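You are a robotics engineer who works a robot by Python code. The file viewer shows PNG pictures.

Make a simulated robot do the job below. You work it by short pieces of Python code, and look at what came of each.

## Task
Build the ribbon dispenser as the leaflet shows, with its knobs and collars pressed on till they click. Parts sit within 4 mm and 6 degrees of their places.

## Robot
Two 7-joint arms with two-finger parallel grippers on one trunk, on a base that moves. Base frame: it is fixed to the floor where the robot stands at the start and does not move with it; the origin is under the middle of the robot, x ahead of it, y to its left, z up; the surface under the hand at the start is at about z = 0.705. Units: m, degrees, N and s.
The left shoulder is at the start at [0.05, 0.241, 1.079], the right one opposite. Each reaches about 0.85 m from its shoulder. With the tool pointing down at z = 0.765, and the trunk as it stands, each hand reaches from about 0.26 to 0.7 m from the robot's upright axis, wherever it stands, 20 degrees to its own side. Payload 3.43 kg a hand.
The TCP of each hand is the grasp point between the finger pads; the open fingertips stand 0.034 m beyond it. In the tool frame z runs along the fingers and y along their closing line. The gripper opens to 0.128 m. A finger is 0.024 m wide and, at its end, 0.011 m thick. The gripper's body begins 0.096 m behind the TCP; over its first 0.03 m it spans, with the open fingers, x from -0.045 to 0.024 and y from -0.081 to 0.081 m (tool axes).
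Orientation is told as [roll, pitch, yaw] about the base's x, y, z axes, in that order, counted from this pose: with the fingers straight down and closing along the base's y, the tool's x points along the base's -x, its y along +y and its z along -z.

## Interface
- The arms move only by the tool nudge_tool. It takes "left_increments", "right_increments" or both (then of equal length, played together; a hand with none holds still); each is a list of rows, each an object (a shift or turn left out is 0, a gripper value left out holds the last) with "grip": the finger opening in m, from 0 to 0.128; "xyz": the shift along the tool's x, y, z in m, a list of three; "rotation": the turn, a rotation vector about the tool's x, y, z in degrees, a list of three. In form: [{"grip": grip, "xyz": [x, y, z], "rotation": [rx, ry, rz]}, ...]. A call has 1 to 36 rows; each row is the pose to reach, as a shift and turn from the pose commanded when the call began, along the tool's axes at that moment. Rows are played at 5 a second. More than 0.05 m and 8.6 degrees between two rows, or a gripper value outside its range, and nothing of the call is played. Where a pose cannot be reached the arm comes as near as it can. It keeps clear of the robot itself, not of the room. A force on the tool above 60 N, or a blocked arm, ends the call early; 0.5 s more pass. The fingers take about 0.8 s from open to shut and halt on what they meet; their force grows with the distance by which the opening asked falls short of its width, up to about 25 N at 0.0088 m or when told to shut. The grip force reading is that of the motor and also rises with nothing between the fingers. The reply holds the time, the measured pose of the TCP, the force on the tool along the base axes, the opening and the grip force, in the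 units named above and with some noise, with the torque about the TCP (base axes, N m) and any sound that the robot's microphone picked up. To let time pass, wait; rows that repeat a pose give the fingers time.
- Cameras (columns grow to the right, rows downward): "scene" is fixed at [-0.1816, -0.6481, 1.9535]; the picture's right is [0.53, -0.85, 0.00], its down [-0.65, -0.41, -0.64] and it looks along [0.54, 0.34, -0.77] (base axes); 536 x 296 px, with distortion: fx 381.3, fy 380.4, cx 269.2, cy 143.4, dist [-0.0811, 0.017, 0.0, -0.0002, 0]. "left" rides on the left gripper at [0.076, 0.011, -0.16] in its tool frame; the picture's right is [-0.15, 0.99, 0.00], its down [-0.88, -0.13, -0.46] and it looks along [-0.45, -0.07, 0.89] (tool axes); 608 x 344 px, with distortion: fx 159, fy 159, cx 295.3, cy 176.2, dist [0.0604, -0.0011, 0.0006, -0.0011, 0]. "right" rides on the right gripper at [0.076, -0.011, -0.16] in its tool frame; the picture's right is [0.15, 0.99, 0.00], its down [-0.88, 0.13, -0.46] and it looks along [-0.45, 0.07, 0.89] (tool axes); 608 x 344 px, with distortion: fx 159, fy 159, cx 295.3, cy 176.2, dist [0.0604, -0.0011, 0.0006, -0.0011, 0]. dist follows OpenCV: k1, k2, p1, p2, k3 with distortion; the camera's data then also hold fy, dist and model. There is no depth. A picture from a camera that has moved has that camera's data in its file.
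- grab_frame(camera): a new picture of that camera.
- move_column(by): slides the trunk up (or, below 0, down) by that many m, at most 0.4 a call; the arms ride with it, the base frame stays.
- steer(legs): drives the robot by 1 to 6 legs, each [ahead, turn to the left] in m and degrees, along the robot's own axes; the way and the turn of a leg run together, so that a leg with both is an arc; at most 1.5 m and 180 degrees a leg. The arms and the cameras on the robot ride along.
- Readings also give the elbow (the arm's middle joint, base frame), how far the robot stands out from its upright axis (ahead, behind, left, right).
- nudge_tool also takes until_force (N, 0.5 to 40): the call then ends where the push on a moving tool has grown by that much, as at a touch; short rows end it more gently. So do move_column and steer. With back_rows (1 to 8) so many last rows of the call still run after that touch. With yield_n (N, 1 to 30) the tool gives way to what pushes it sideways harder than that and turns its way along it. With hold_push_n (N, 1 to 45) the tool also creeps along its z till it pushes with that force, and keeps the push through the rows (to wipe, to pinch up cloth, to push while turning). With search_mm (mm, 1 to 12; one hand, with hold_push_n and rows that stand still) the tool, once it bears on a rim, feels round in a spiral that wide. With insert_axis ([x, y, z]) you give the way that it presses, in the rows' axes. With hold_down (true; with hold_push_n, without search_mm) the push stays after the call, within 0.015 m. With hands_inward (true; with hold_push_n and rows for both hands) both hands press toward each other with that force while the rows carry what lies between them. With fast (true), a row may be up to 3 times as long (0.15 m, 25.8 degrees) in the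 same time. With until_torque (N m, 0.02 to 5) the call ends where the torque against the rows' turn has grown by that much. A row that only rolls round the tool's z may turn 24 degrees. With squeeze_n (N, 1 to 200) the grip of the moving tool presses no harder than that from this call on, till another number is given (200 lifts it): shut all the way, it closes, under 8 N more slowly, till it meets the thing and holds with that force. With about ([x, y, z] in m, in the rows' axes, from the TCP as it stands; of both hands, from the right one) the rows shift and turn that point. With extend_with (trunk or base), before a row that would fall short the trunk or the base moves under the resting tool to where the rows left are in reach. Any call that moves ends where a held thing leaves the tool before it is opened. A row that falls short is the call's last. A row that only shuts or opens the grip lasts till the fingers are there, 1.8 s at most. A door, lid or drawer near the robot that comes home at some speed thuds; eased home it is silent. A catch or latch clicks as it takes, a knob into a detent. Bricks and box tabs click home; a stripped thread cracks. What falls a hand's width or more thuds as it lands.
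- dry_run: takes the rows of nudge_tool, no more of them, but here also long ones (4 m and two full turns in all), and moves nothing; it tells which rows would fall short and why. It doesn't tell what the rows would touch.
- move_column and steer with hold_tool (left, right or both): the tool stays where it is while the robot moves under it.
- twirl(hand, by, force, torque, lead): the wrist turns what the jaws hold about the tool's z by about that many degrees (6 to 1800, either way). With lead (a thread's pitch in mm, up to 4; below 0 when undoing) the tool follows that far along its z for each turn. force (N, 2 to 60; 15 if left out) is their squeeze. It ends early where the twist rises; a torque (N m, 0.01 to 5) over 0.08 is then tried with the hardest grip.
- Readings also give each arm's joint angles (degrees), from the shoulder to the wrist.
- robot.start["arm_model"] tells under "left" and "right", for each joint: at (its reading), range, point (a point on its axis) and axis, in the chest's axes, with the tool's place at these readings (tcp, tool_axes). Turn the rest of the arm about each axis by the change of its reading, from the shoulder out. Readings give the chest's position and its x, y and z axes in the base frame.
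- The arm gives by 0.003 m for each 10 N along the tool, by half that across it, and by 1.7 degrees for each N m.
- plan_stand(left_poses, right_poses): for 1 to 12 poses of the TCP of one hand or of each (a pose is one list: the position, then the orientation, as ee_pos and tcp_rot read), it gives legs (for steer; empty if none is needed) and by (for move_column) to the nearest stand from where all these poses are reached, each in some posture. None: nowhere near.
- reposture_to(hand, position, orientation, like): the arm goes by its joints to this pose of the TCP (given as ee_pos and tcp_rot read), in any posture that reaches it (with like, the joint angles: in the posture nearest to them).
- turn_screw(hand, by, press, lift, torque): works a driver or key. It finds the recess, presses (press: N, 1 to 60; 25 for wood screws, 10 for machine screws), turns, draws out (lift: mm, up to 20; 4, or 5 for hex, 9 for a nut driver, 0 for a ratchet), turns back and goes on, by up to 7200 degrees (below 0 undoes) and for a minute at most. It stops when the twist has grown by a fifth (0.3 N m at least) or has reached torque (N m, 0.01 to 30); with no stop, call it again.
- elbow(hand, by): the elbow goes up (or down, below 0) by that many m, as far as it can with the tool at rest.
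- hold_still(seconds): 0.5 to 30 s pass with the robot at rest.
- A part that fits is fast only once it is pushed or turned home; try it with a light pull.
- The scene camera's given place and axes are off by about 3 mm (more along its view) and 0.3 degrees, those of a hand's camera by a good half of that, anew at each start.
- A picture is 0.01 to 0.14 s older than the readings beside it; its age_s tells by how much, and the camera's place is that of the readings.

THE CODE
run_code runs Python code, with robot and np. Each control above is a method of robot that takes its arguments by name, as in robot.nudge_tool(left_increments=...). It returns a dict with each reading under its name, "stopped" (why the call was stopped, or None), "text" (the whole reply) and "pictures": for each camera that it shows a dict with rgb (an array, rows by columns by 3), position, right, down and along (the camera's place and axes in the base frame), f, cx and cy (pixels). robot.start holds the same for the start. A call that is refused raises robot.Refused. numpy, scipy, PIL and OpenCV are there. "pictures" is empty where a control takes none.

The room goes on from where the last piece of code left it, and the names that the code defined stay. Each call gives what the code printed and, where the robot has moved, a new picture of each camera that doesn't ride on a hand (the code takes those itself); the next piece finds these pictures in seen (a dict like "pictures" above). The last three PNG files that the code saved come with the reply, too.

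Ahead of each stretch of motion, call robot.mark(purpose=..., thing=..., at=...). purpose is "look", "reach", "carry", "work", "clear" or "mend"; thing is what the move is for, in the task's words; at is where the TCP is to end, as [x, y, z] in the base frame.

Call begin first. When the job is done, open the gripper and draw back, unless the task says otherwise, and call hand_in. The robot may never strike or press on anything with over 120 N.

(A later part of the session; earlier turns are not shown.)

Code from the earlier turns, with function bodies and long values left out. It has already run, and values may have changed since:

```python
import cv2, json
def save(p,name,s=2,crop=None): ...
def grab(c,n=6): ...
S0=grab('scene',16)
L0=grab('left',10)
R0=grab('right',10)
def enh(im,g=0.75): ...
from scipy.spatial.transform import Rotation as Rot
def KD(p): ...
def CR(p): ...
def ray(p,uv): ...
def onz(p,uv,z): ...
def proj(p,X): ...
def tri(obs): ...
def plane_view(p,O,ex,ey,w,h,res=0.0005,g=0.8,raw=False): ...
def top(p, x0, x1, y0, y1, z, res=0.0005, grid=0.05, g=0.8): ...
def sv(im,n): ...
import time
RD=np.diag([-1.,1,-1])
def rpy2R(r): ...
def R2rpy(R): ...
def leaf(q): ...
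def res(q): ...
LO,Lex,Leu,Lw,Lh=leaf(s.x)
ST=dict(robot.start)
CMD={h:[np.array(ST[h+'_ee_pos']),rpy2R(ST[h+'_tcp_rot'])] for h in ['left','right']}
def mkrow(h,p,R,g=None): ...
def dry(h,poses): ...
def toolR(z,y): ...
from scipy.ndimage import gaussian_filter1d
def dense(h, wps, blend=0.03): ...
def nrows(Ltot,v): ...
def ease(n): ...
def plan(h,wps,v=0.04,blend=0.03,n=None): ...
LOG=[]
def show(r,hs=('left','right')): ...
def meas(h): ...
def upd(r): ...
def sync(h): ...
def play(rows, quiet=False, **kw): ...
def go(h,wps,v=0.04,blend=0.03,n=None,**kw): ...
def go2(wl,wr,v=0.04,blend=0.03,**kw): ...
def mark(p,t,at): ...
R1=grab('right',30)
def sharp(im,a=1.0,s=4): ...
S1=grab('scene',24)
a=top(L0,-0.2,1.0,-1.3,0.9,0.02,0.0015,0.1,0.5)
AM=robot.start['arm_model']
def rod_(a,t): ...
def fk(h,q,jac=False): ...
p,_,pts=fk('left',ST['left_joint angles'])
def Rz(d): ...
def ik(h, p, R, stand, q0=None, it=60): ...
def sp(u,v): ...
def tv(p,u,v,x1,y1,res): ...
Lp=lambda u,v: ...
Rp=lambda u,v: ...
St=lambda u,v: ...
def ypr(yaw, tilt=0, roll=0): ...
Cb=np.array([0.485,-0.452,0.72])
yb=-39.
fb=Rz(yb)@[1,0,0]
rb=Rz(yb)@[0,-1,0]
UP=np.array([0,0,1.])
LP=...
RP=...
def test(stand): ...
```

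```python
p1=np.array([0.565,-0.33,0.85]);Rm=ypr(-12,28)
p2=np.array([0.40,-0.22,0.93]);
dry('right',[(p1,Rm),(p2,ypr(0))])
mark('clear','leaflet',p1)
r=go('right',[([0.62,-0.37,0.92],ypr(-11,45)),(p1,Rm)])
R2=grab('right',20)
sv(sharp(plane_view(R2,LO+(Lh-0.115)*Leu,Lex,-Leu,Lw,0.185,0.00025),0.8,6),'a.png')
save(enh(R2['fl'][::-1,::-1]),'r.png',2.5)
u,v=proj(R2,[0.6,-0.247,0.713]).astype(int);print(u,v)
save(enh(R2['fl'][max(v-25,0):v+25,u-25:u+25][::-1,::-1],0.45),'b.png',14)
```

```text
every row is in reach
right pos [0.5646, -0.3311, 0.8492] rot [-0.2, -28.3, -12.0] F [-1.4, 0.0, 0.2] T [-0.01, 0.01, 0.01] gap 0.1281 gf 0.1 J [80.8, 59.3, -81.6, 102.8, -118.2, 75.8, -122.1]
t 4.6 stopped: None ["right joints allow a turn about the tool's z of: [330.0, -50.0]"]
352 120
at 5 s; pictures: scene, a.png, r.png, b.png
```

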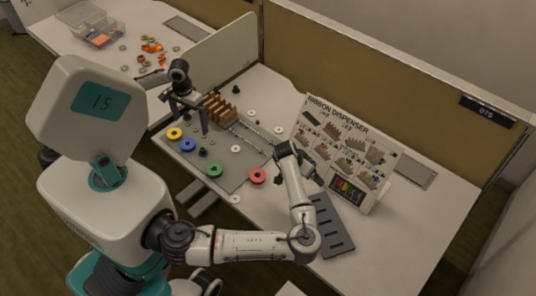

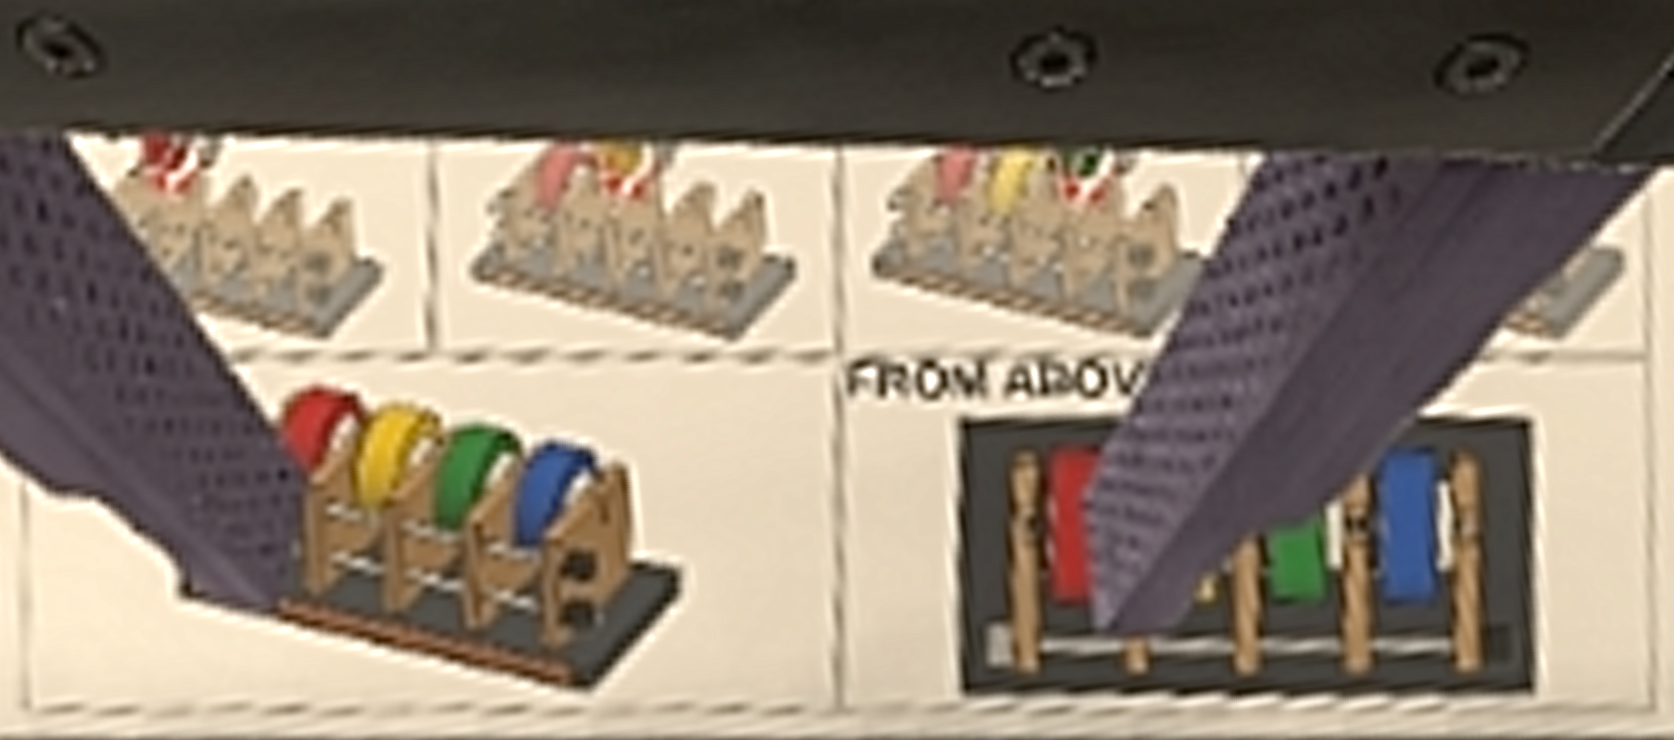

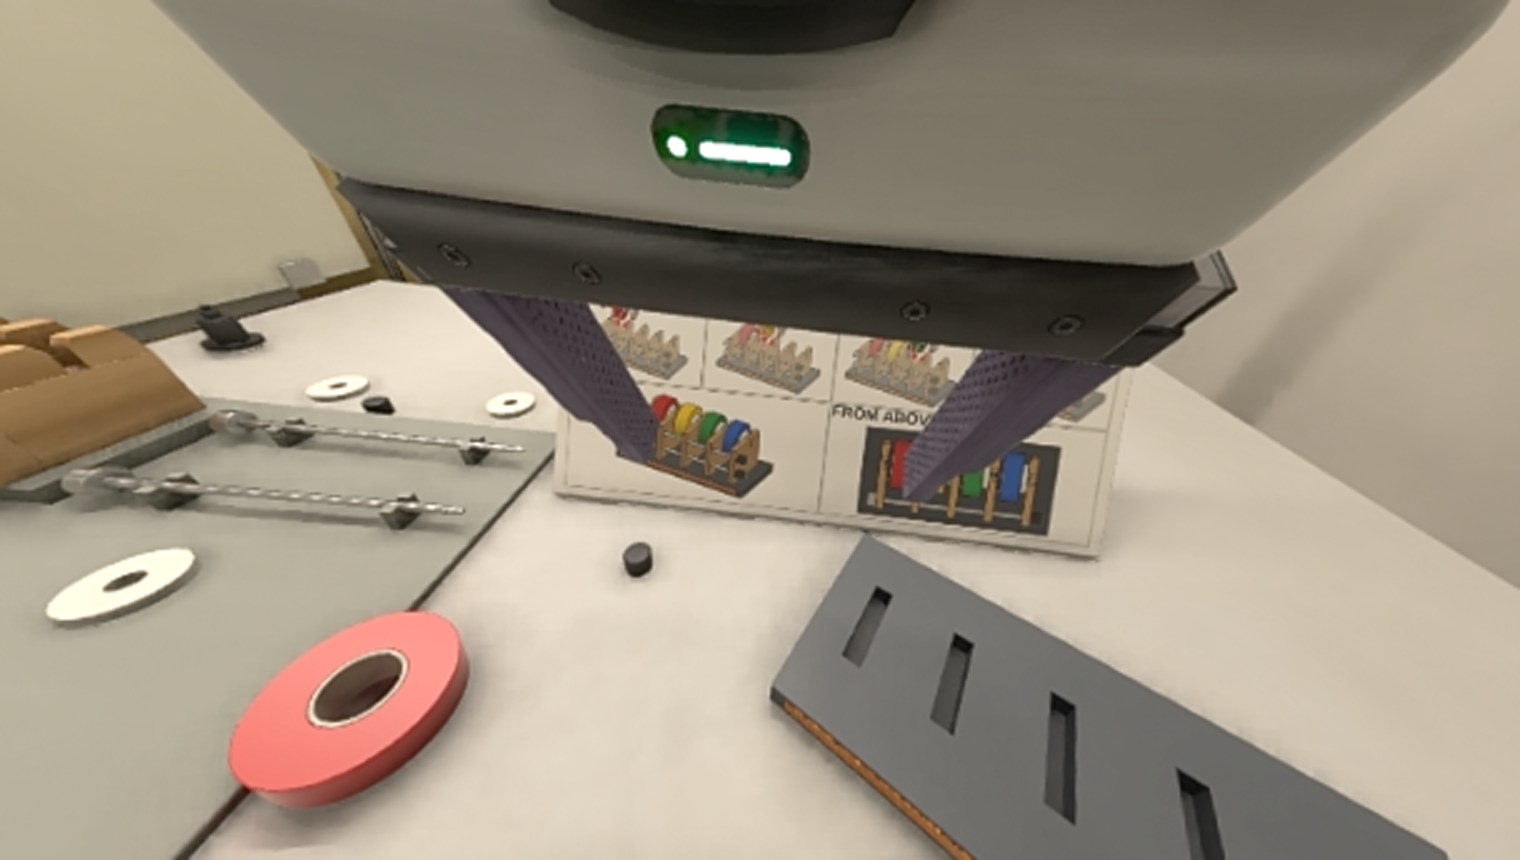

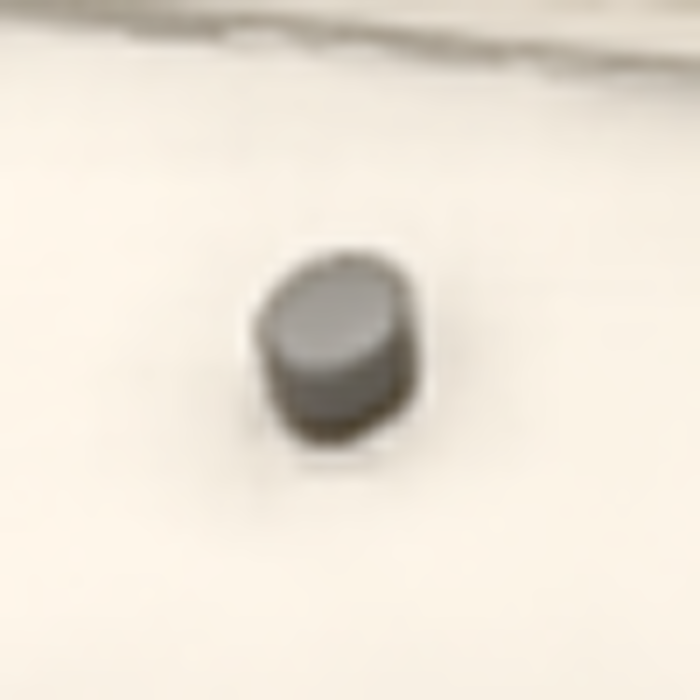

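```python
def grab(c,n=8):
    ps=[robot.grab_frame(camera=c)['pictures'][c] for i in range(n)]
    p=dict(ps[-1]); p['fl']=np.mean([q['rgb'].astype(np.float32) for q in ps],0); p['rgb']=np.clip(p['fl']+.5,0,255).astype(np.uint8)
    for k in ['position','right','down','along']: p[k+'_sd']=np.std([q[k] for q in ps],0); p[k]=np.mean([q[k] for q in ps],0)
    p['cam']=c
    if c!='scene': p['tcp']=meas(c); p['cmd']=(CMD[c][0].copy(),CMD[c][1].copy())
    return p
R2=grab('right',20)
print({k:v for k,v in R2.items() if k not in('rgb','fl')})
pt,Rt=meas('right'); print(Rt.T@(R2['position']-pt)); print(Rt.T@CR(R2))
L0=grab('left',20);pt,Rt=meas('left'); print(Rt.T@(L0['position']-pt)); print(Rt.T@CR(L0))
def virt(p,target,fov=30,size=(1200,900),up=(0,0,1),g=0.7,sh=0.6):
    # an undistorted virtual view aimed at a point; returns picture and its camera
    a=np.array(target)-p['position'];a/=np.linalg.norm(a);rt=np.cross(a,up);rt/=np.linalg.norm(rt);dn=np.cross(a,rt)
    f=size[0]/2/np.tan(np.radians(fov/2))
    u,v=np.meshgrid(np.arange(size[0]),np.arange(size[1]))
    X=p['position']+a+((u-size[0]/2)/f)[...,None]*rt+((v-size[1]/2)/f)[...,None]*dn
    uv=np.nan_to_num(proj(p,X.reshape(-1,3)),nan=-10).reshape(u.shape+(2,)).astype(np.float32)
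    src=p['fl']; src=src+sh*(src-cv2.GaussianBlur(src,(0,0),1.0))
    im=enh(cv2.remap(src.astype(np.float32),uv[...,0],uv[...,1],cv2.INTER_CUBIC),g)
    return im,dict(position=p['position'],right=rt,down=dn,along=a,f=f,fy=f,cx=size[0]/2,cy=size[1]/2,dist=np.zeros(5),src=p)
im,V1=virt(R2,[0.70,0.05,0.74],50,(1600,900));sv(im,'a.png')
sv(top(R2,0.40,0.64,-0.58,-0.30,0.721,0.0002,0.02),'b.png')
```

```text
{'position': array([ 0.4234, -0.3125,  0.9532]), 'right': array([ 0.0809,  0.9941, -0.0719]), 'down': array([0.574 , 0.0125, 0.8188]), 'along': array([ 0.8149, -0.1075, -0.5696]), 'f': 159.0, 'cx': 295.3, 'cy': 176.2, 'fy': 159.0, 'dist': array([ 0.0604, -0.0011,  0.0006, -0.0011,  0.    ]), 'model': 'radial', 'age_s': 0.046, 'position_sd': array([0., 0., 0.]), 'right_sd': array([0., 0., 0.]), 'down_sd': array([0., 0., 0.]), 'along_sd': array([0., 0., 0.]), 'cam': 'right', 'tcp': (array([ 0.5646, -0.3311,  0.8492]), array([[-0.8612,  0.2095,  0.463 ],
       [ 0.1831,  0.9778, -0.102 ],
       [-0.4741, -0.0031, -0.8805]])), 'cmd': (array([ 0.565, -0.33 ,  0.85 ]), array([[-0.8637,  0.2079,  0.4592],
       [ 0.1836,  0.9781, -0.0976],
       [-0.4695, -0.    , -0.8829]]))}
[ 0.0757 -0.0117 -0.1588]
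[[ 0.1464 -0.8802 -0.4514]
 [ 0.9892  0.13    0.0674]
 [-0.0006 -0.4564  0.8898]]
[ 0.0758  0.0115 -0.1603]
[[-0.146  -0.8808 -0.4504]
 [ 0.9893 -0.1293 -0.0677]
 [ 0.0014 -0.4555  0.8902]]
at 5 s; pictures: a.png, b.png
```

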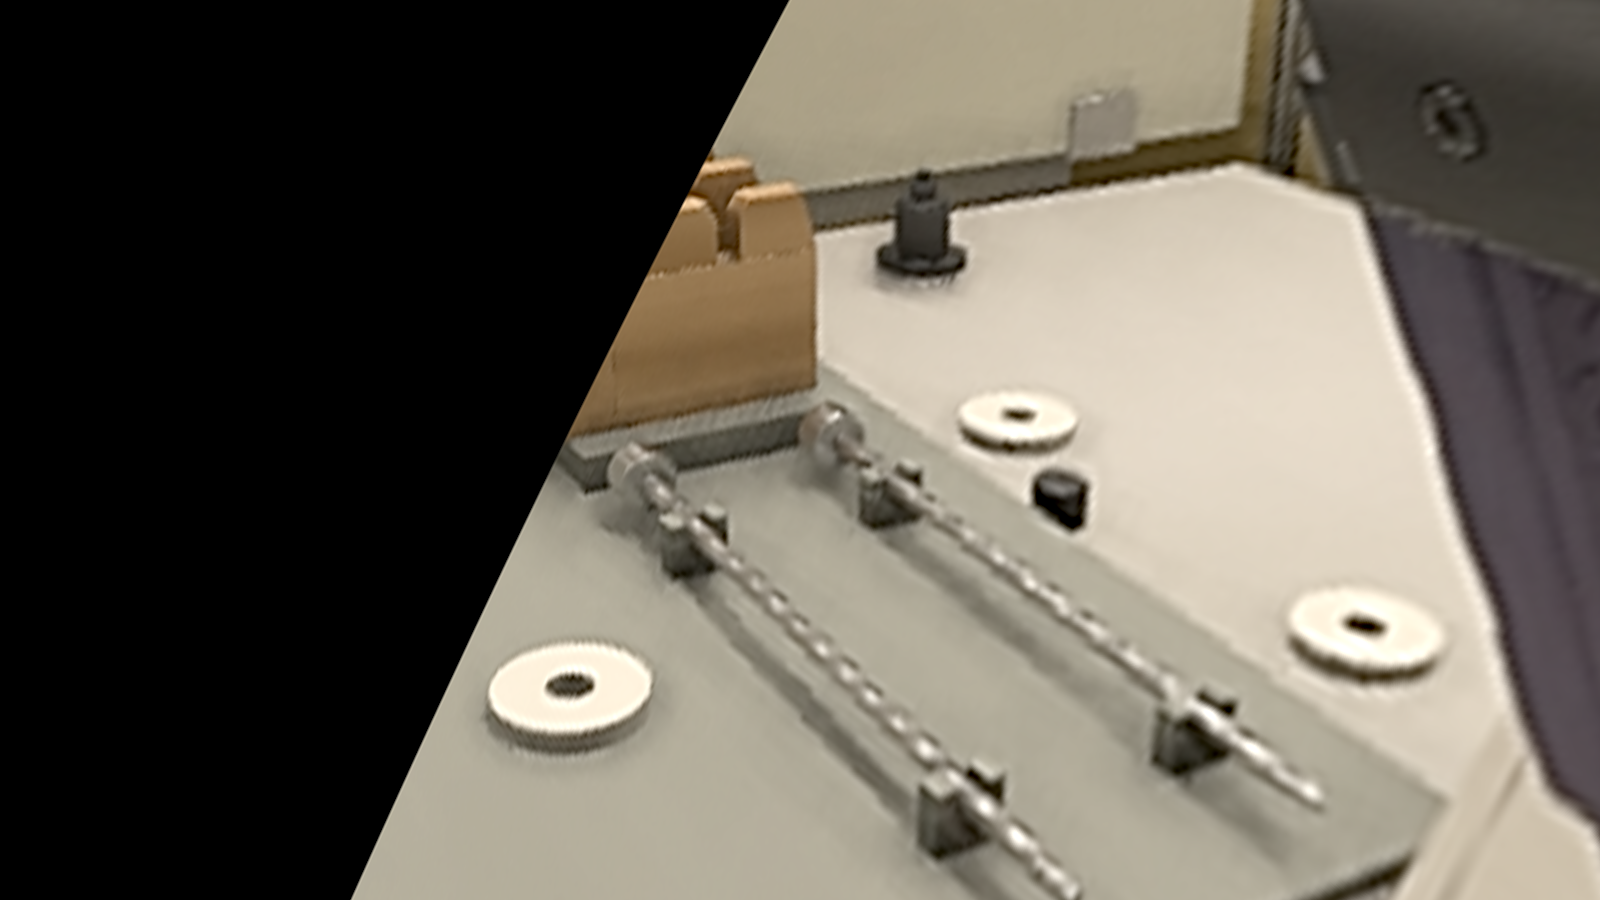

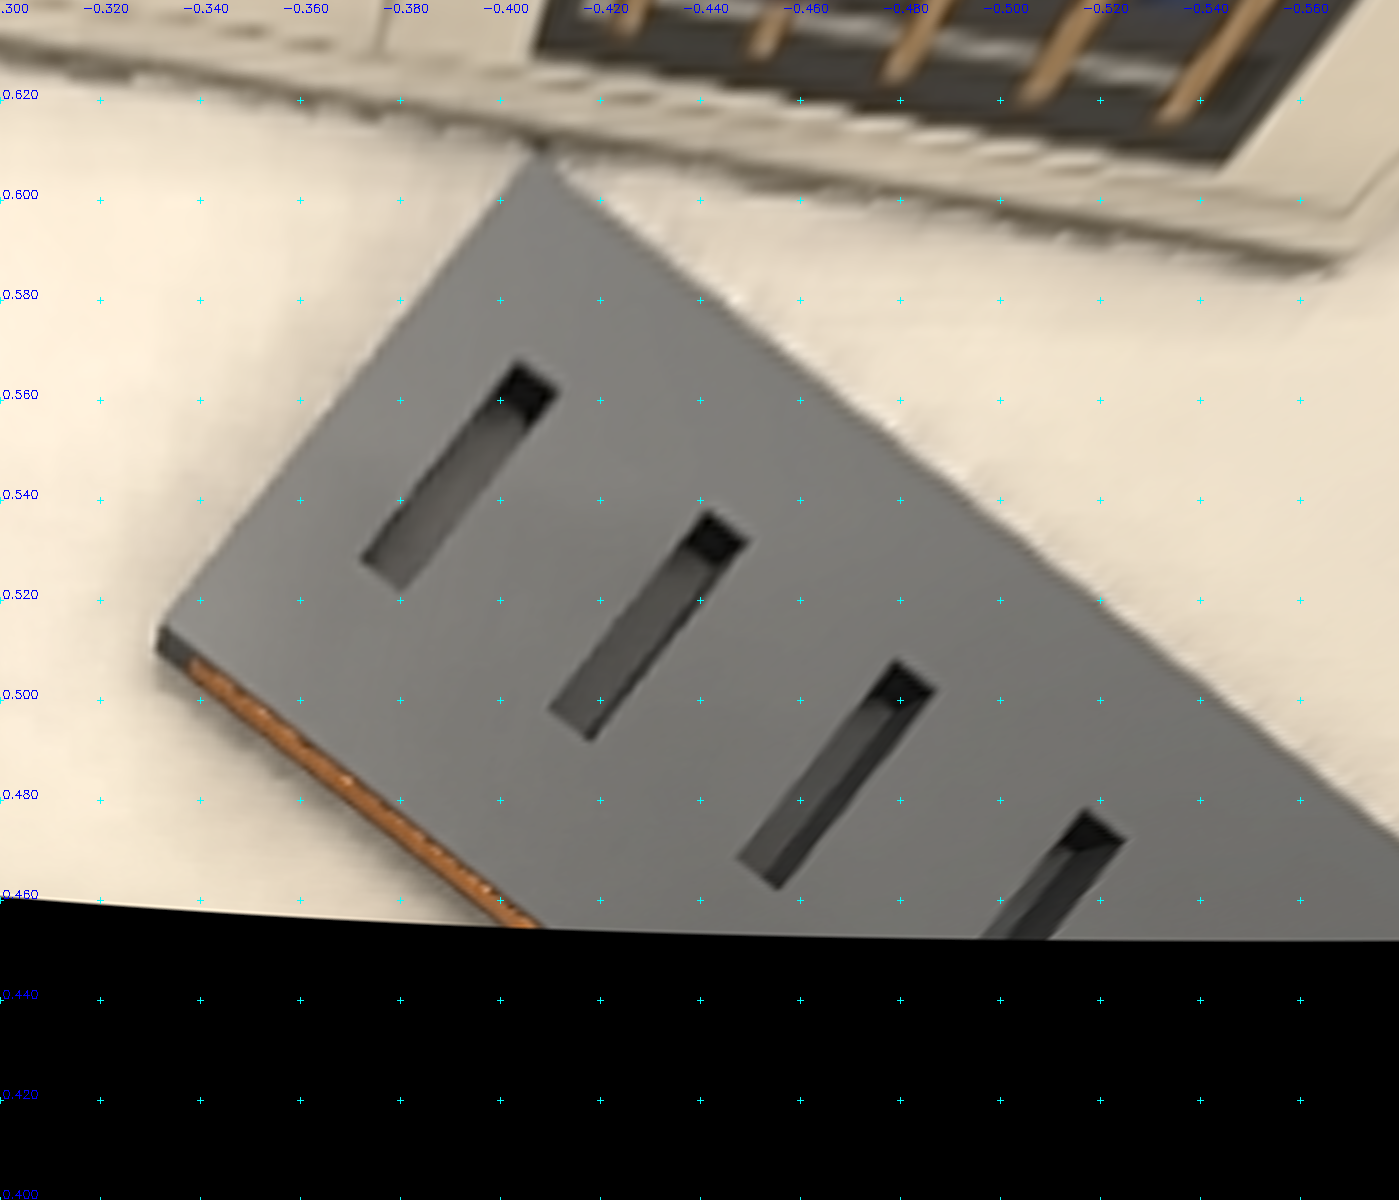

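```python
SEED={'left':[[60,30,-65,95,80,-95,60],[50,100,-70,110,90,-60,0],[75,-15,-85,70,100,-80,60]],'right':[[70,30,-70,100,-100,90,-100],[55,-10,-90,80,-110,60,-50],[50,60,-65,100,-70,60,-70]]}
def bestik(h,p,R,stand):
    b=None
    for q0 in SEED[h]:
        q,e,pts=ik(h,p,R,stand,q0,40)
        if b is None or e<b[1]: b=(q,e,pts)
        if e<1e-3: break
    return b
def reach(h,opts,stand):
    out=[]
    for n,(p,R) in opts:
        q,e,pts=bestik(h,p,R,stand)
        if e<1e-3: out.append(n)
    return out
Cb=np.array([0.485,-0.4665,0.721]);yb=-38.3
fb=Rz(yb)@[1,0,0];rb=Rz(yb)@[0,-1,0]
t0=time.time()
for stand in ([0.16,-0.1,-42,1.078],[0.16,-0.1,-30,1.078],[0.16,-0.1,-18,1.078],[0.16,-0.1,-5,1.078],[0.16,-0.1,8,1.078]):
    print(stand)
    print('  L',reach('left',[('div1',([0.70,0.125,0.80],ypr(-9.5))),('div5',([0.725,0.265,0.88],ypr(-9.5))),('slot5',(Cb+0.096*rb+0.08*UP,ypr(yb))),('slot5up',(Cb+0.096*rb+0.13*UP,ypr(yb))),
      ('head',(Cb-0.125*rb-0.04*fb+0.045*UP,ypr(yb-90))),('head30',(Cb-0.125*rb-0.04*fb+0.045*UP,ypr(yb-90,25))),
      ('spin4',([0.89,0.215,0.76],ypr(-9.5,15))),('spin4v',([0.89,0.215,0.76],ypr(-9.5))),('spin3',([0.83,0.29,0.76],ypr(-9.5))),('spin1',([0.505,0.108,0.76],ypr(-40))),('stand',([0.577,0.115,0.76],ypr(-40))),
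      ('green',([0.457,0.012,0.745],ypr(-40))),('red',([0.525,-0.148,0.745],ypr(-40))),('col2',([0.40,-0.129,0.745],ypr(-40))),('col4',([0.793,-0.084,0.745],ypr(-20))),('yellow',([0.52,0.275,0.745],ypr(-40))),('blue',([0.50,0.186,0.745],ypr(-40)))],stand))
    o=[('knob2_%d'%y,(np.array([0.776,0.017,0.713])-0.02*ypr(y,45)[:,2],ypr(y,45))) for y in (20,45,70)]
    o+=[('assy_%d'%y,(np.array([0.577,0.115,0.735])-0.02*ypr(y,50)[:,2],ypr(y,50))) for y in (30,55,80)]
    o+=[('knobon',(Cb+0.135*rb-0.04*fb+0.04*UP,ypr(yb-90,-45))),('knobon2',(Cb+0.135*rb-0.04*fb+0.04*UP,ypr(yb+90,45))),('bay1',(Cb-0.06*rb+0.02*fb+0.08*UP,ypr(yb-90,-40))),('bay4',(Cb+0.08*rb+0.02*fb+0.08*UP,ypr(yb-90,-40))),('col2',([0.40,-0.129,0.745],ypr(0))),('green',([0.457,0.012,0.745],ypr(0)))]
    print('  R',reach('right',o,stand))
print(time.time()-t0)
```

```text
[0.16, -0.1, -42, 1.078]
  L ['div1', 'div5', 'head', 'head30', 'spin4', 'spin4v', 'spin3', 'stand', 'red', 'col4', 'yellow']
  R ['knobon', 'bay1', 'bay4', 'col2']
[0.16, -0.1, -30, 1.078]
  L ['div1', 'div5', 'head', 'head30', 'spin4', 'spin4v', 'spin3', 'stand', 'red', 'col2', 'col4', 'yellow']
  R ['knobon', 'knobon2', 'bay1', 'bay4', 'col2']
[0.16, -0.1, -18, 1.078]
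  L ['div1', 'div5', 'head', 'head30', 'spin4', 'spin3', 'spin1', 'stand', 'red', 'col2', 'col4', 'yellow', 'blue']
  R ['assy_55', 'assy_80', 'knobon', 'knobon2', 'bay1', 'bay4', 'col2']
[0.16, -0.1, -5, 1.078]
  L ['div1', 'div5', 'head30', 'spin4', 'spin1', 'stand', 'green', 'red', 'col2', 'col4', 'yellow', 'blue']
  R ['knob2_20', 'knob2_45', 'assy_30', 'assy_55', 'assy_80', 'knobon', 'knobon2', 'bay1', 'bay4', 'col2', 'green']
[0.16, -0.1, 8, 1.078]
  L ['div1', 'div5', 'spin1', 'stand', 'green', 'red', 'col2', 'yellow', 'blue']
  R ['knob2_20', 'knob2_45', 'knob2_70', 'assy_30', 'assy_55', 'assy_80', 'knobon', 'knobon2', 'bay1', 'bay4', 'col2', 'green']
3.349961280822754
at 5 s; pictures: none, as the robot has not moved
```

```python
mark('clear','leaflet',[0.47,-0.18,0.94])
r=go('right',[([0.47,-0.18,0.94],ypr(0))])
R3=grab('right',12)
mark('reach','dividers',[0.583,-0.418,0.926])
r=robot.steer(legs=[[0,-32],[0.21,-16]]); upd(r); print(r['text'])
R4=grab('right',12);L4=grab('left',12)
save(enh(R4['fl'][::-1,::-1]),'r.png',2.5);save(enh(L4['fl'][::-1,::-1]),'l.png',2.5)
```

```text
right pos [0.4723, -0.1807, 0.9396] rot [-0.3, -0.2, 0.1] F [0.8, 0.3, 0.1] T [0.03, 0.0, -0.01] gap 0.1281 gf 0.1 J [96.0, 38.6, -80.5, 96.4, -84.0, 102.8, -121.3]
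t 6.2 stopped: None ["right joints allow a turn about the tool's z of: [290.0, -50.0]"]
time: 9.6
left_ee_pos: [0.5791, -0.4217, 0.9263]
left_tcp_rot: [-0.1, 0.0, -48.6]
left_force: [0.1, -0.5, 0.2]
left_wrist_torque: [-0.01, 0.0, 0.01]
left_finger_gap: 0.128
left_grasp_force: 0.1
left_joint angles: [81.8, 24.6, -62.5, 88.3, 81.1, -113.6, 60.1]
left_elbow: [0.6479, -0.1544, 1.0449]
right_ee_pos: [0.335, -0.6077, 0.9387]
right_tcp_rot: [0.0, 0.0, -48.5]
right_force: [1.2, -0.3, 0.0]
right_wrist_torque: [0.04, 0.03, 0.04]
right_finger_gap: 0.1281
right_grasp_force: 0.1
right_joint angles: [95.9, 38.6, -80.3, 96.2, -83.9, 102.8, -121.5]
right_elbow: [0.0459, -0.6399, 1.1089]
trunk travel left (down, up): [-0.249, 0.152]
robot x, y, heading: [0.1591, -0.1349, -48.4]
stands out: [0.539, 0.28, 0.426, 0.485]
chest position: [0.1607, -0.1362, 1.0773]
chest axes: [[0.6613, -0.7501, -0.0002], [0.7501, 0.6613, 0.0001], [0.0, -0.0002, 1.0]]
at 10 s; pictures: scene, r.png, l.png
```

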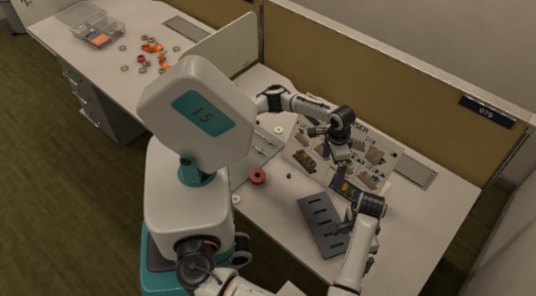

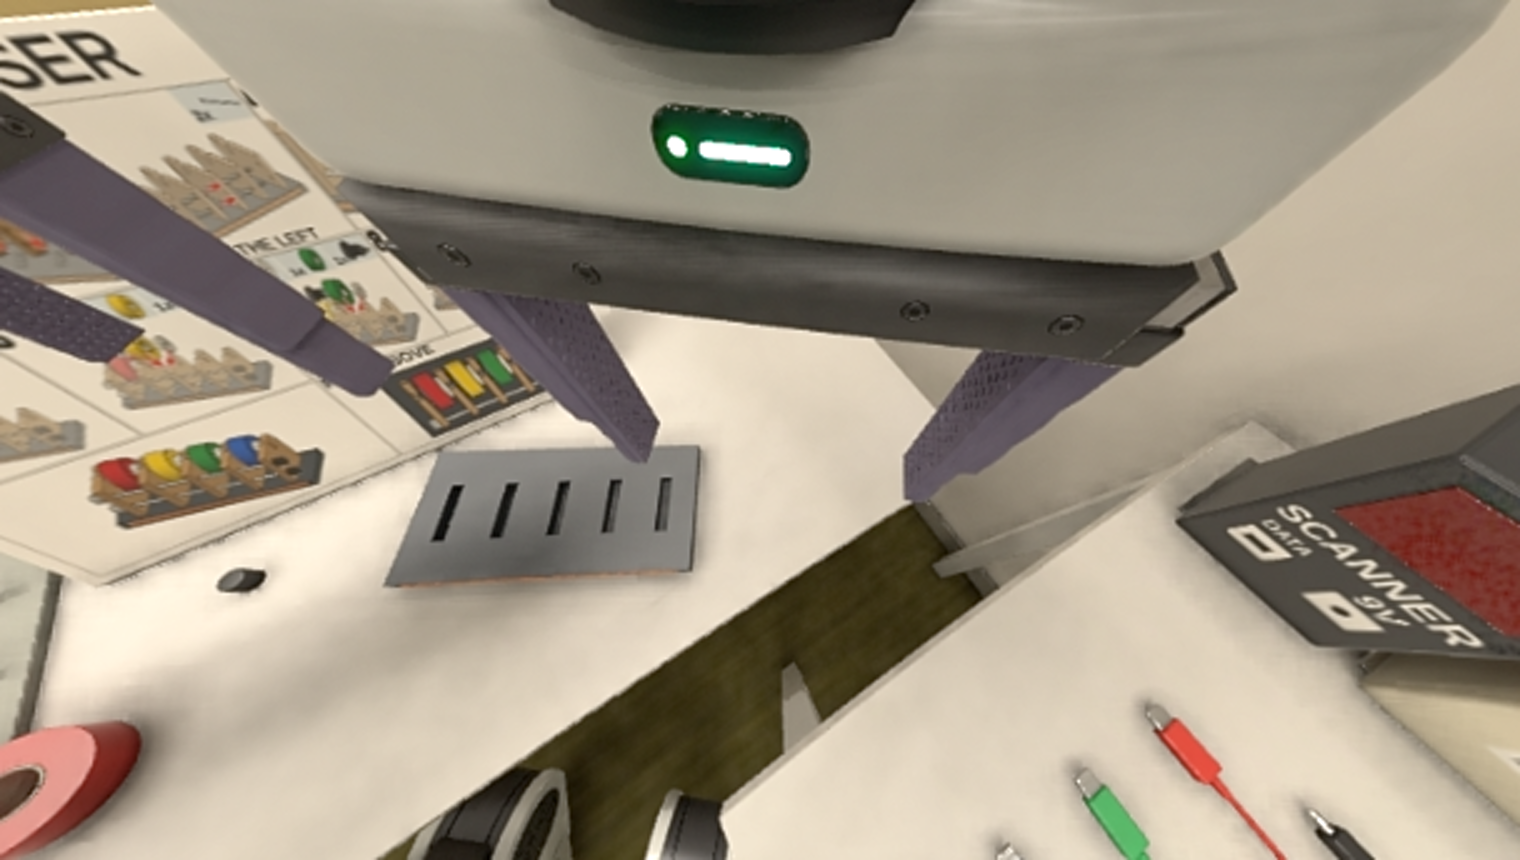

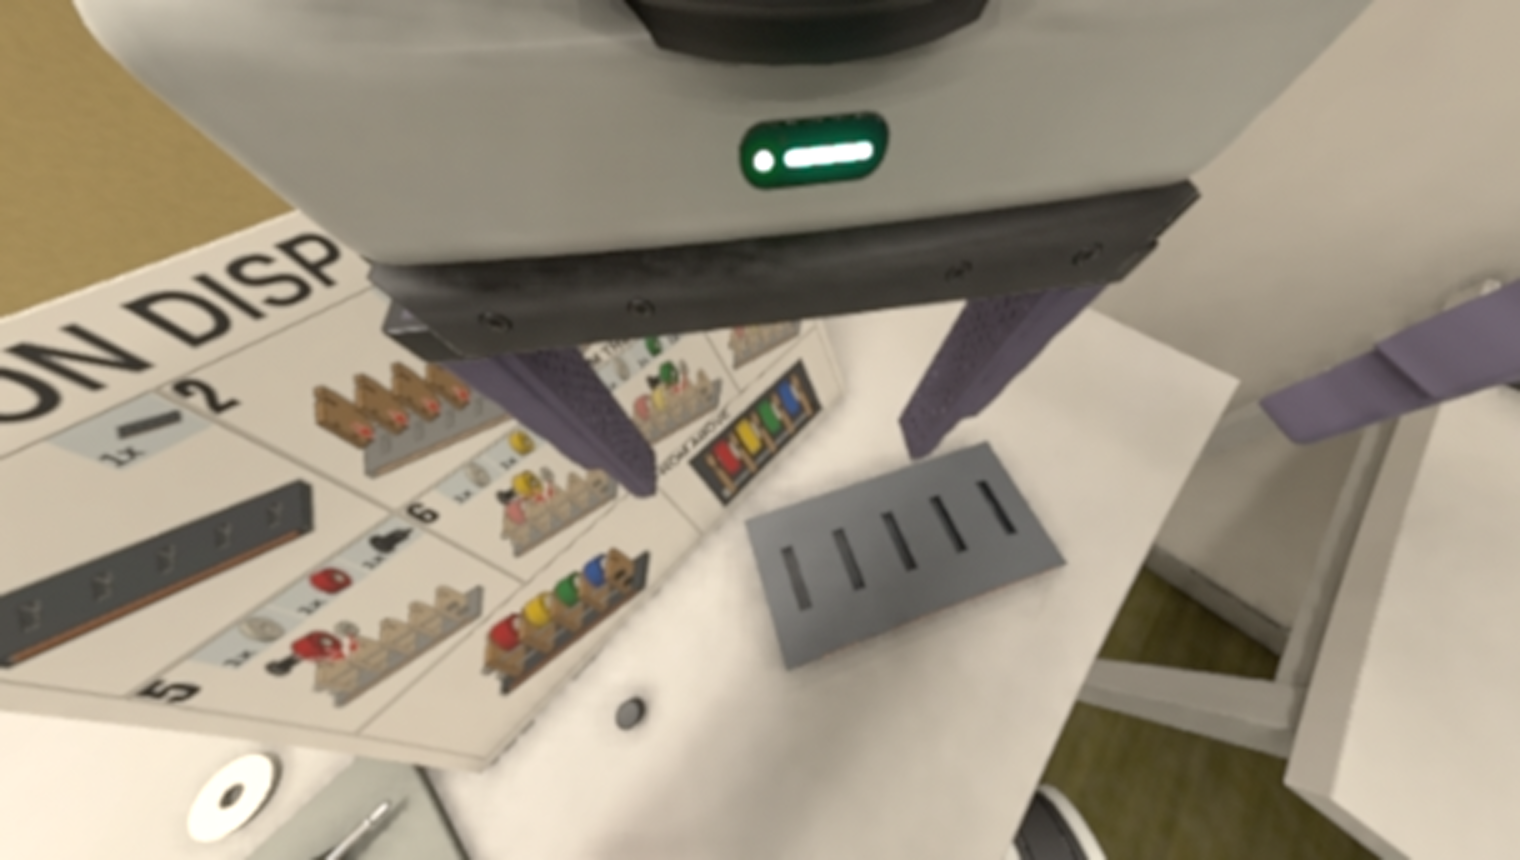

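```python
fl=lambda u,v,s=2.5: np.array([607-((u+.5)/s-.5),343-((v+.5)/s-.5)])
print('table corner',*tri([(L4,fl(1337,795)),(R4,fl(724,808)),(S1,proj(S1,[0.465,-0.35,0.02]))]))
X,_=tri([(L4,fl(1337,795)),(R4,fl(724,808))])
print('scanner base',onz(R4,[fl(1180,521),fl(1315,645),fl(1250,462)],X[2]))
for z in (0.88,0.92,0.96): print(z,onz(R4,[fl(1465,455),fl(1519,385)],z))
# nominal mounts from the readings
MS={'left':[],'right':[]}
def addmount(p,pos,rot):
    Rt=rpy2R(rot); MS[p['cam']].append((Rt.T@(p['position']-pos),Rt.T@CR(p)))
for p in (R2,R3,R4,L0,L4): addmount(p,p['tcp'][0],R2rpy(p['tcp'][1]))
R0['cam']='right';R1['cam']='right';S0['cam']='scene';S1['cam']='scene'
addmount(R0,np.array(robot.start['right_ee_pos']),robot.start['right_tcp_rot']);addmount(R1,np.array(LOG[0]['right_ee_pos']),LOG[0]['right_tcp_rot'])
for h in MS:
    print(h,np.array([m[0] for m in MS[h]]),Rot.from_matrix([m[1] for m in MS[h]]).as_euler('ZYZ',degrees=True))
```

```text
table corner [ 0.2226 -0.4669  0.7501] [array([ 0.3, -1.9]), array([ 0.4, -2.3]), array([1.4, 0.3])]
scanner base [[ 0.1279 -0.8648  0.7521]
 [ 0.034  -0.8461  0.7521]
 [ 0.1175 -0.9584  0.7521]]
0.88 [[ 0.1155 -0.892   0.88  ]
 [ 0.1132 -0.9604  0.88  ]]
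0.92 [[ 0.1451 -0.8314  0.92  ]
 [ 0.1433 -0.8873  0.92  ]]
0.96 [[ 0.1747 -0.7708  0.96  ]
 [ 0.1733 -0.8142  0.96  ]]
left [[ 0.0758  0.0115 -0.1603]
 [ 0.0756  0.0104 -0.159 ]] [[-171.452    27.097   -90.1725]
 [-172.0134   26.8956  -89.5917]]
right [[ 0.0757 -0.0117 -0.1588]
 [ 0.0778 -0.0107 -0.1597]
 [ 0.0736 -0.0115 -0.1603]
 [ 0.0756 -0.0115 -0.1594]
 [ 0.0758 -0.012  -0.1596]] [[171.5119  27.1575 -89.9214]
 [171.7198  27.1018 -90.1688]
 [171.7764  27.0979 -90.1427]
 [171.5538  27.1641 -90.0795]
 [171.4386  27.2312 -89.7919]]
at 10 s; pictures: none, as the robot has not moved
```

```python
from scipy.ndimage import map_coordinates
for p in (R2,R3,L0):
    pc,Rc=p['cmd'];print(Rc.T@(p['position']-pc),Rot.from_matrix(Rc.T@CR(p)).as_euler('ZYZ',degrees=True))
S4=grab('scene',16)
VIEWS=dict(R0=R0,R1=R1,R2=R2,R3=R3,R4=R4,L0=L0,L4=L4,S1=S1,S4=S4)
ims=[plane_view(VIEWS[k],LO+Lh*Leu,Lex,-Leu,Lw,Lh,0.0008) for k in ['R1','R2','R3','R4','L0','L4','S4','S1','R0']]
sv(np.vstack([np.hstack(ims[i:i+3]) for i in (0,3,6)]),'a.png')
def bview(p,res=0.0005,w=0.30,h=0.17): return plane_view(p,Cb-rb*w/2+fb*h/2,rb,-fb,w,h,res)
ims=[bview(VIEWS[k]) for k in ['R0','R2','R3','R4','L0','L4','S4','S1','R1']]
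sv(np.vstack([np.hstack(ims[i:i+3]) for i in (0,3,6)]),'b.png')
```

```text
[ 0.0771 -0.0123 -0.1579] [171.9795  27.4257 -90.447 ]
[ 0.076  -0.0107 -0.1591] [172.2529  27.2583 -90.8799]
[ 0.0758  0.0115 -0.1604] [-171.452    27.097   -90.1725]
code2:9: RuntimeWarning: invalid value encountered in divide
  return (255*(np.clip(im/ np.percentile(im,99.5),0,1)**g)).astype(np.uint8)
code2:9: RuntimeWarning: invalid value encountered in cast
  return (255*(np.clip(im/ np.percentile(im,99.5),0,1)**g)).astype(np.uint8)
at 10 s; pictures: a.png, b.png
```

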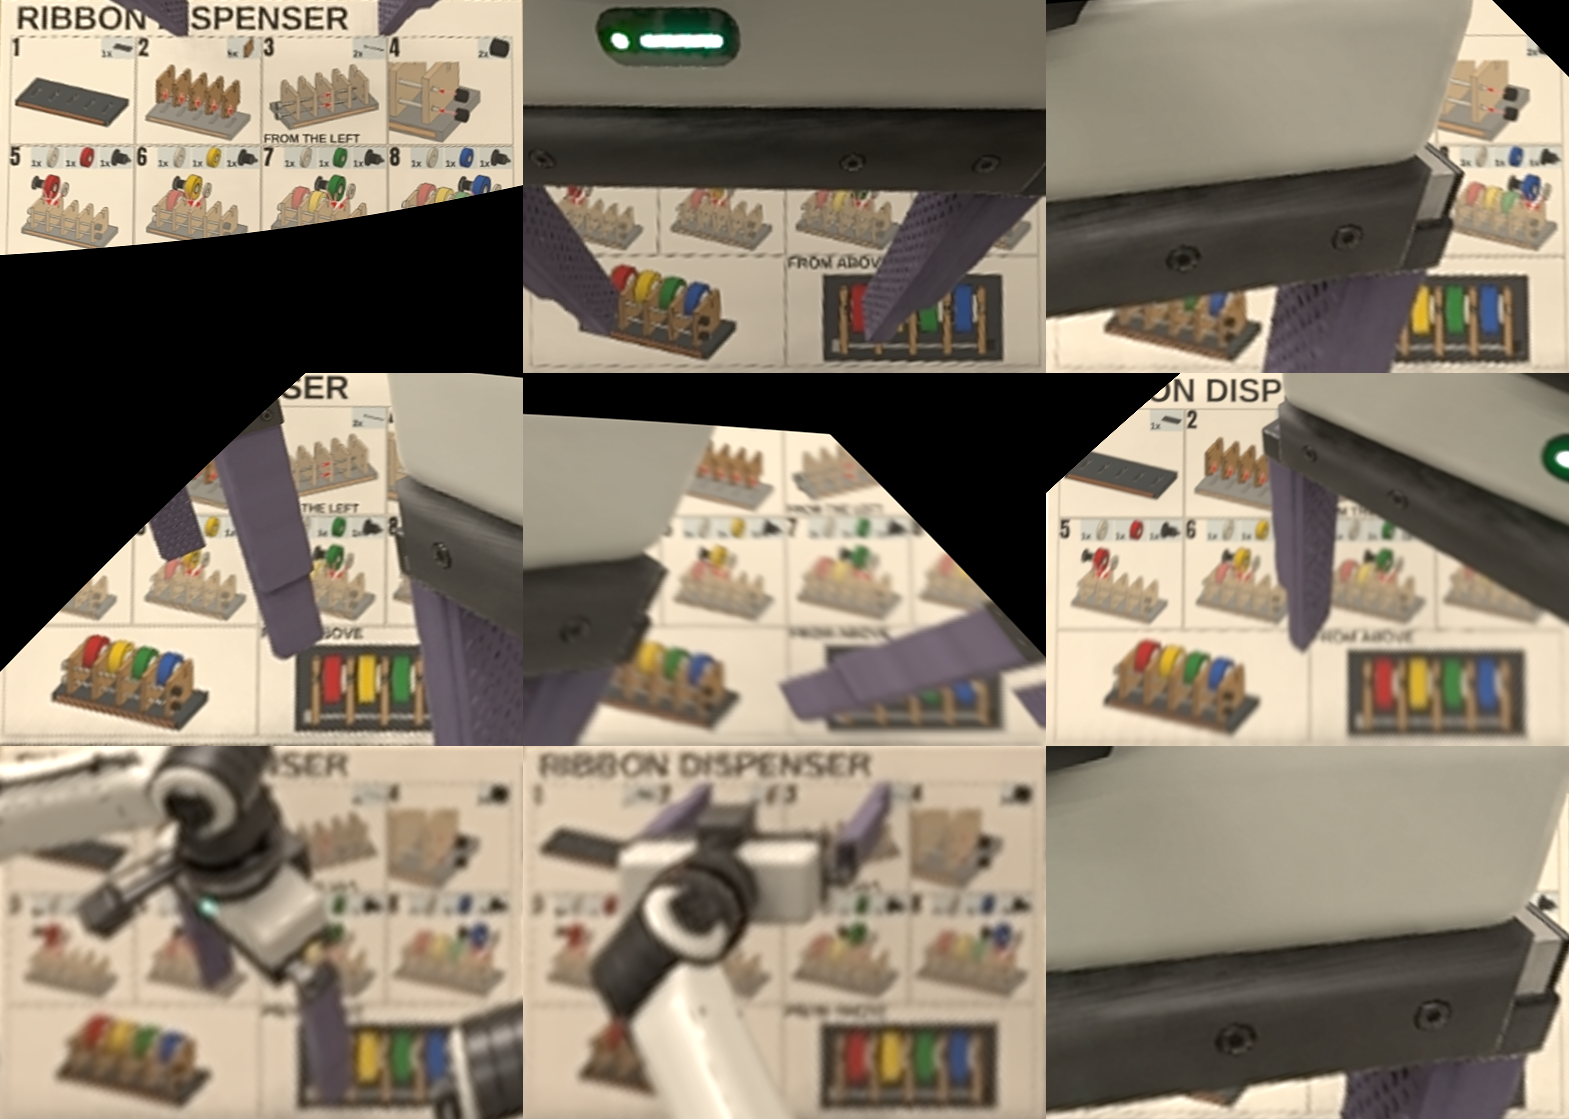

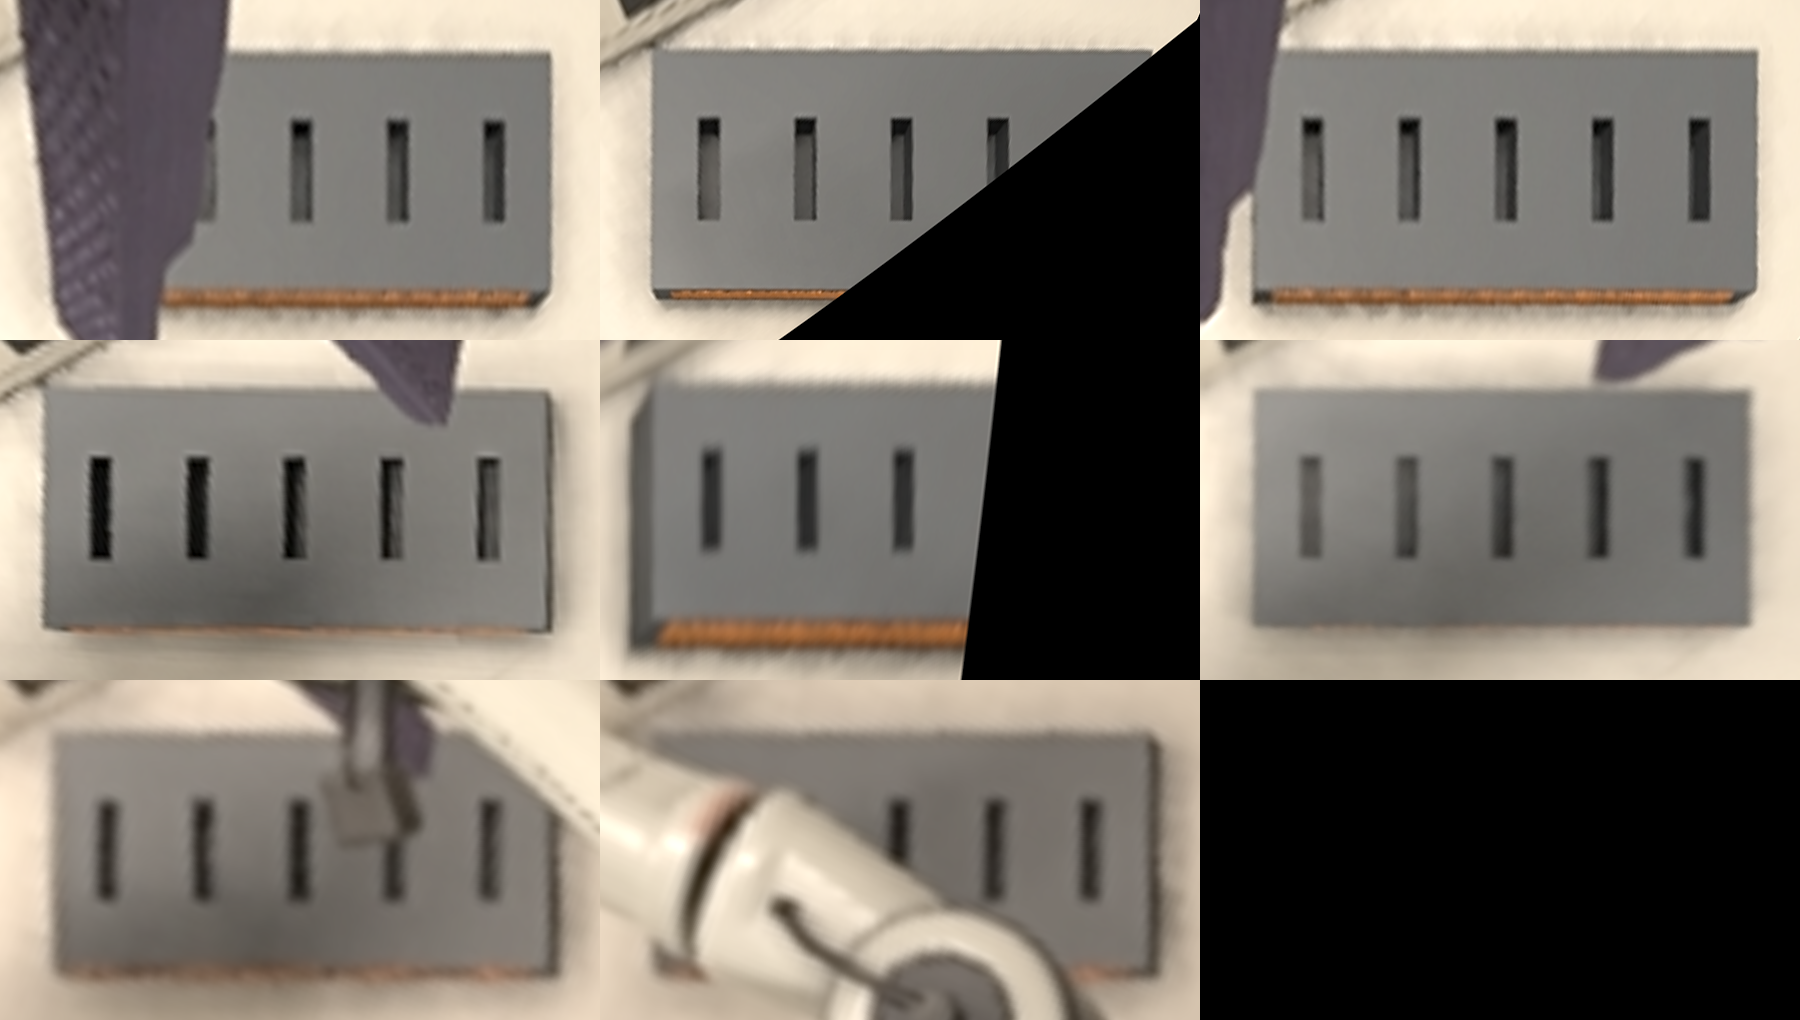

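```python
def gray(p):
    if 'gr' not in p: p['gr']=p['fl'].mean(2).astype(np.float32)
    return p['gr']
def corr(p,c,v=None):
    q=dict(p);R=CR(p)
    if v is not None: c=c+v
    Rn=R@Rot.from_rotvec(c[:3]).as_matrix(); q['position']=p['position']+R@c[3:6]
    q['right'],q['down'],q['along']=Rn.T; return q
def edge_pts(p,X,T,w=2.5,sign=0,mn=4,img=None):
    # X points, T tangents -> found pixel, normal, ok, strength
    g=gray(p) if img is None else img
    uv=proj(p,X).reshape(-1,2);t=proj(p,X+T*1e-4).reshape(-1,2)-uv;t/=np.linalg.norm(t,axis=1,keepdims=True);n=np.c_[-t[:,1],t[:,0]]
    s=np.arange(-w-1,w+1.01,0.1);H,W=g.shape
    ok=np.isfinite(uv).all(1)&(uv[:,0]>4)&(uv[:,0]<W-5)&(uv[:,1]>4)&(uv[:,1]<H-5)
    uv=np.nan_to_num(uv);n=np.nan_to_num(n);t=np.nan_to_num(t)
    pr=0
    for o in (-0.7,0,0.7):
        Q=uv[:,None]+s[None,:,None]*n[:,None]+o*t[:,None]; pr=pr+map_coordinates(g,[Q[...,1],Q[...,0]],order=3,mode='nearest')/3
    d=gaussian_filter1d(pr,4,axis=1,order=1)*10
    d=np.abs(d) if np.all(np.array(sign)==0) else d*np.reshape(sign,(-1,1))
    d[:,:10]=-1e9;d[:,-10:]=-1e9;i=d.argmax(1);st=d[np.arange(len(i)),i]
    ok&=(i>10)&(i<len(s)-11)&(st>mn)
    return uv+s[i][:,None]*n,n,ok,st
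def base_model(b):
    # b: x,y,z,yaw,L,W,slotL,slotW,pitch
    C=np.array(b[:3]);f=Rz(b[3])@[1,0,0];r=Rz(b[3])@[0,-1,0];X=[];T=[];N=[];ID=[]
    for k in range(5):
        c=C+r*(k-2)*b[8]
        for s in (-1,1):
            for t in np.linspace(-0.4,0.4,7): X.append(c+s*r*b[7]/2+f*t*b[6]);T.append(f);N.append(s*r);ID.append(0)
            for t in (-0.15,0,0.15): X.append(c+s*f*b[6]/2+r*t*b[7]);T.append(r);N.append(s*f);ID.append(1)
    for s in (-1,1):
        for t in np.linspace(-0.45,0.45,24): X.append(C+s*f*b[5]/2+r*t*b[4]);T.append(r);N.append(s*f);ID.append(2)
        for t in np.linspace(-0.42,0.42,12): X.append(C+s*r*b[4]/2+f*t*b[5]);T.append(f);N.append(s*r);ID.append(2)
    return np.array(X),np.array(T),np.array(N),np.array(ID)
def base_obs(p,b,w=2.5,mask=None):
    X,T,N,ID=base_model(b)
    uv=proj(p,X);t=proj(p,X+T*1e-4)-uv;n=np.c_[-t[:,1],t[:,0]];o=proj(p,X+N*1e-4)-uv;sg=np.nan_to_num(np.sign((n*o).sum(1)),nan=1)
    e,n,ok,st=edge_pts(p,X,T,w,sg,3)
    ok&=~((ID==2)&(((p['position']-X)*N).sum(1)>0))
    if mask is not None: ok&=mask(X)
    return dict(i=np.where(ok)[0],e=e[ok],n=n[ok],sg=sg[ok])
BP=np.array([0.485,-0.4665,0.721,-38.3,0.25,0.12,0.051,0.0105,0.048])
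loc=lambda X:((X-Cb)@rb,(X-Cb)@fb)
MASK=dict(R0=lambda X:loc(X)[0]>-0.03,R2=None,R3=None,R4=lambda X:~((loc(X)[1]>0.04)&(abs(loc(X)[0]-0.05)<0.04)),L0=None,L4=lambda X:~((loc(X)[1]>0.04)&(abs(loc(X)[0]-0.07)<0.04)),
   S4=lambda X:~((loc(X)[1]>-0.005)&(loc(X)[0]>0.005)),S1=lambda X:(loc(X)[0]>0.025))
# leaflet patches
def lraw(p): return cv2.GaussianBlur(plane_view(p,LO+Lh*Leu,Lex,-Leu,Lw,Lh,0.0005,raw=True),(0,0),3.0)
LR={k:lraw(VIEWS[k]) for k in ['R1','R2','R3','R4','L0','L4','S4','S1']}
def match(A,B,u,v,h=28,s=14):
    a=A[v-h:v+h,u-h:u+h];b=B[v-h-s:v+h+s,u-h-s:u+h+s]
    if a.min()<3 or b.min()<3: return None
    m=cv2.matchTemplate(b,a,cv2.TM_CCOEFF_NORMED);j,i=np.unravel_index(m.argmax(),m.shape)
    if m.max()<0.93 or min(i,j)<1 or max(i,j)>2*s-1: return None
    gx=(m[j,i+1]-m[j,i-1])/2;gy=(m[j+1,i]-m[j-1,i])/2
    Hs=np.array([[m[j,i+1]+m[j,i-1]-2*m[j,i],(m[j+1,i+1]+m[j-1,i-1]-m[j+1,i-1]-m[j-1,i+1])/4],[0,m[j+1,i]+m[j-1,i]-2*m[j,i]]]);Hs[1,0]=Hs[0,1]
    ev=np.linalg.eigvalsh(-Hs)
    if ev[0]<0.0012: return None
    return np.array([i-s,j-s])-np.linalg.solve(Hs,[gx,gy])
LX=lambda u,v: LO+Lh*Leu+u*0.0005*Lex-v*0.0005*Leu
TR=[]
for v in range(44,555,34):
    for u in range(44,795,34):
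        best={}
        for ref in ['R1','R2','R4','L4']:
            o={ref:np.zeros(2)}
            for k in LR:
                if k!=ref:
                    d=match(LR[ref],LR[k],u,v)
                    if d is not None:o[k]=d
            if len(o)>len(best):best=o
        if len(best)>=2: TR.append((LX(u,v),{k:proj(VIEWS[k],LX(u+d[0],v+d[1])) for k,d in best.items()}))
print(len(TR),{k:sum(k in t[1] for t in TR) for k in LR})
```

```text
266 {'R1': 159, 'R2': 78, 'R3': 54, 'R4': 104, 'L0': 101, 'L4': 159, 'S4': 114, 'S1': 121}
at 10 s; pictures: none, as the robot has not moved
```

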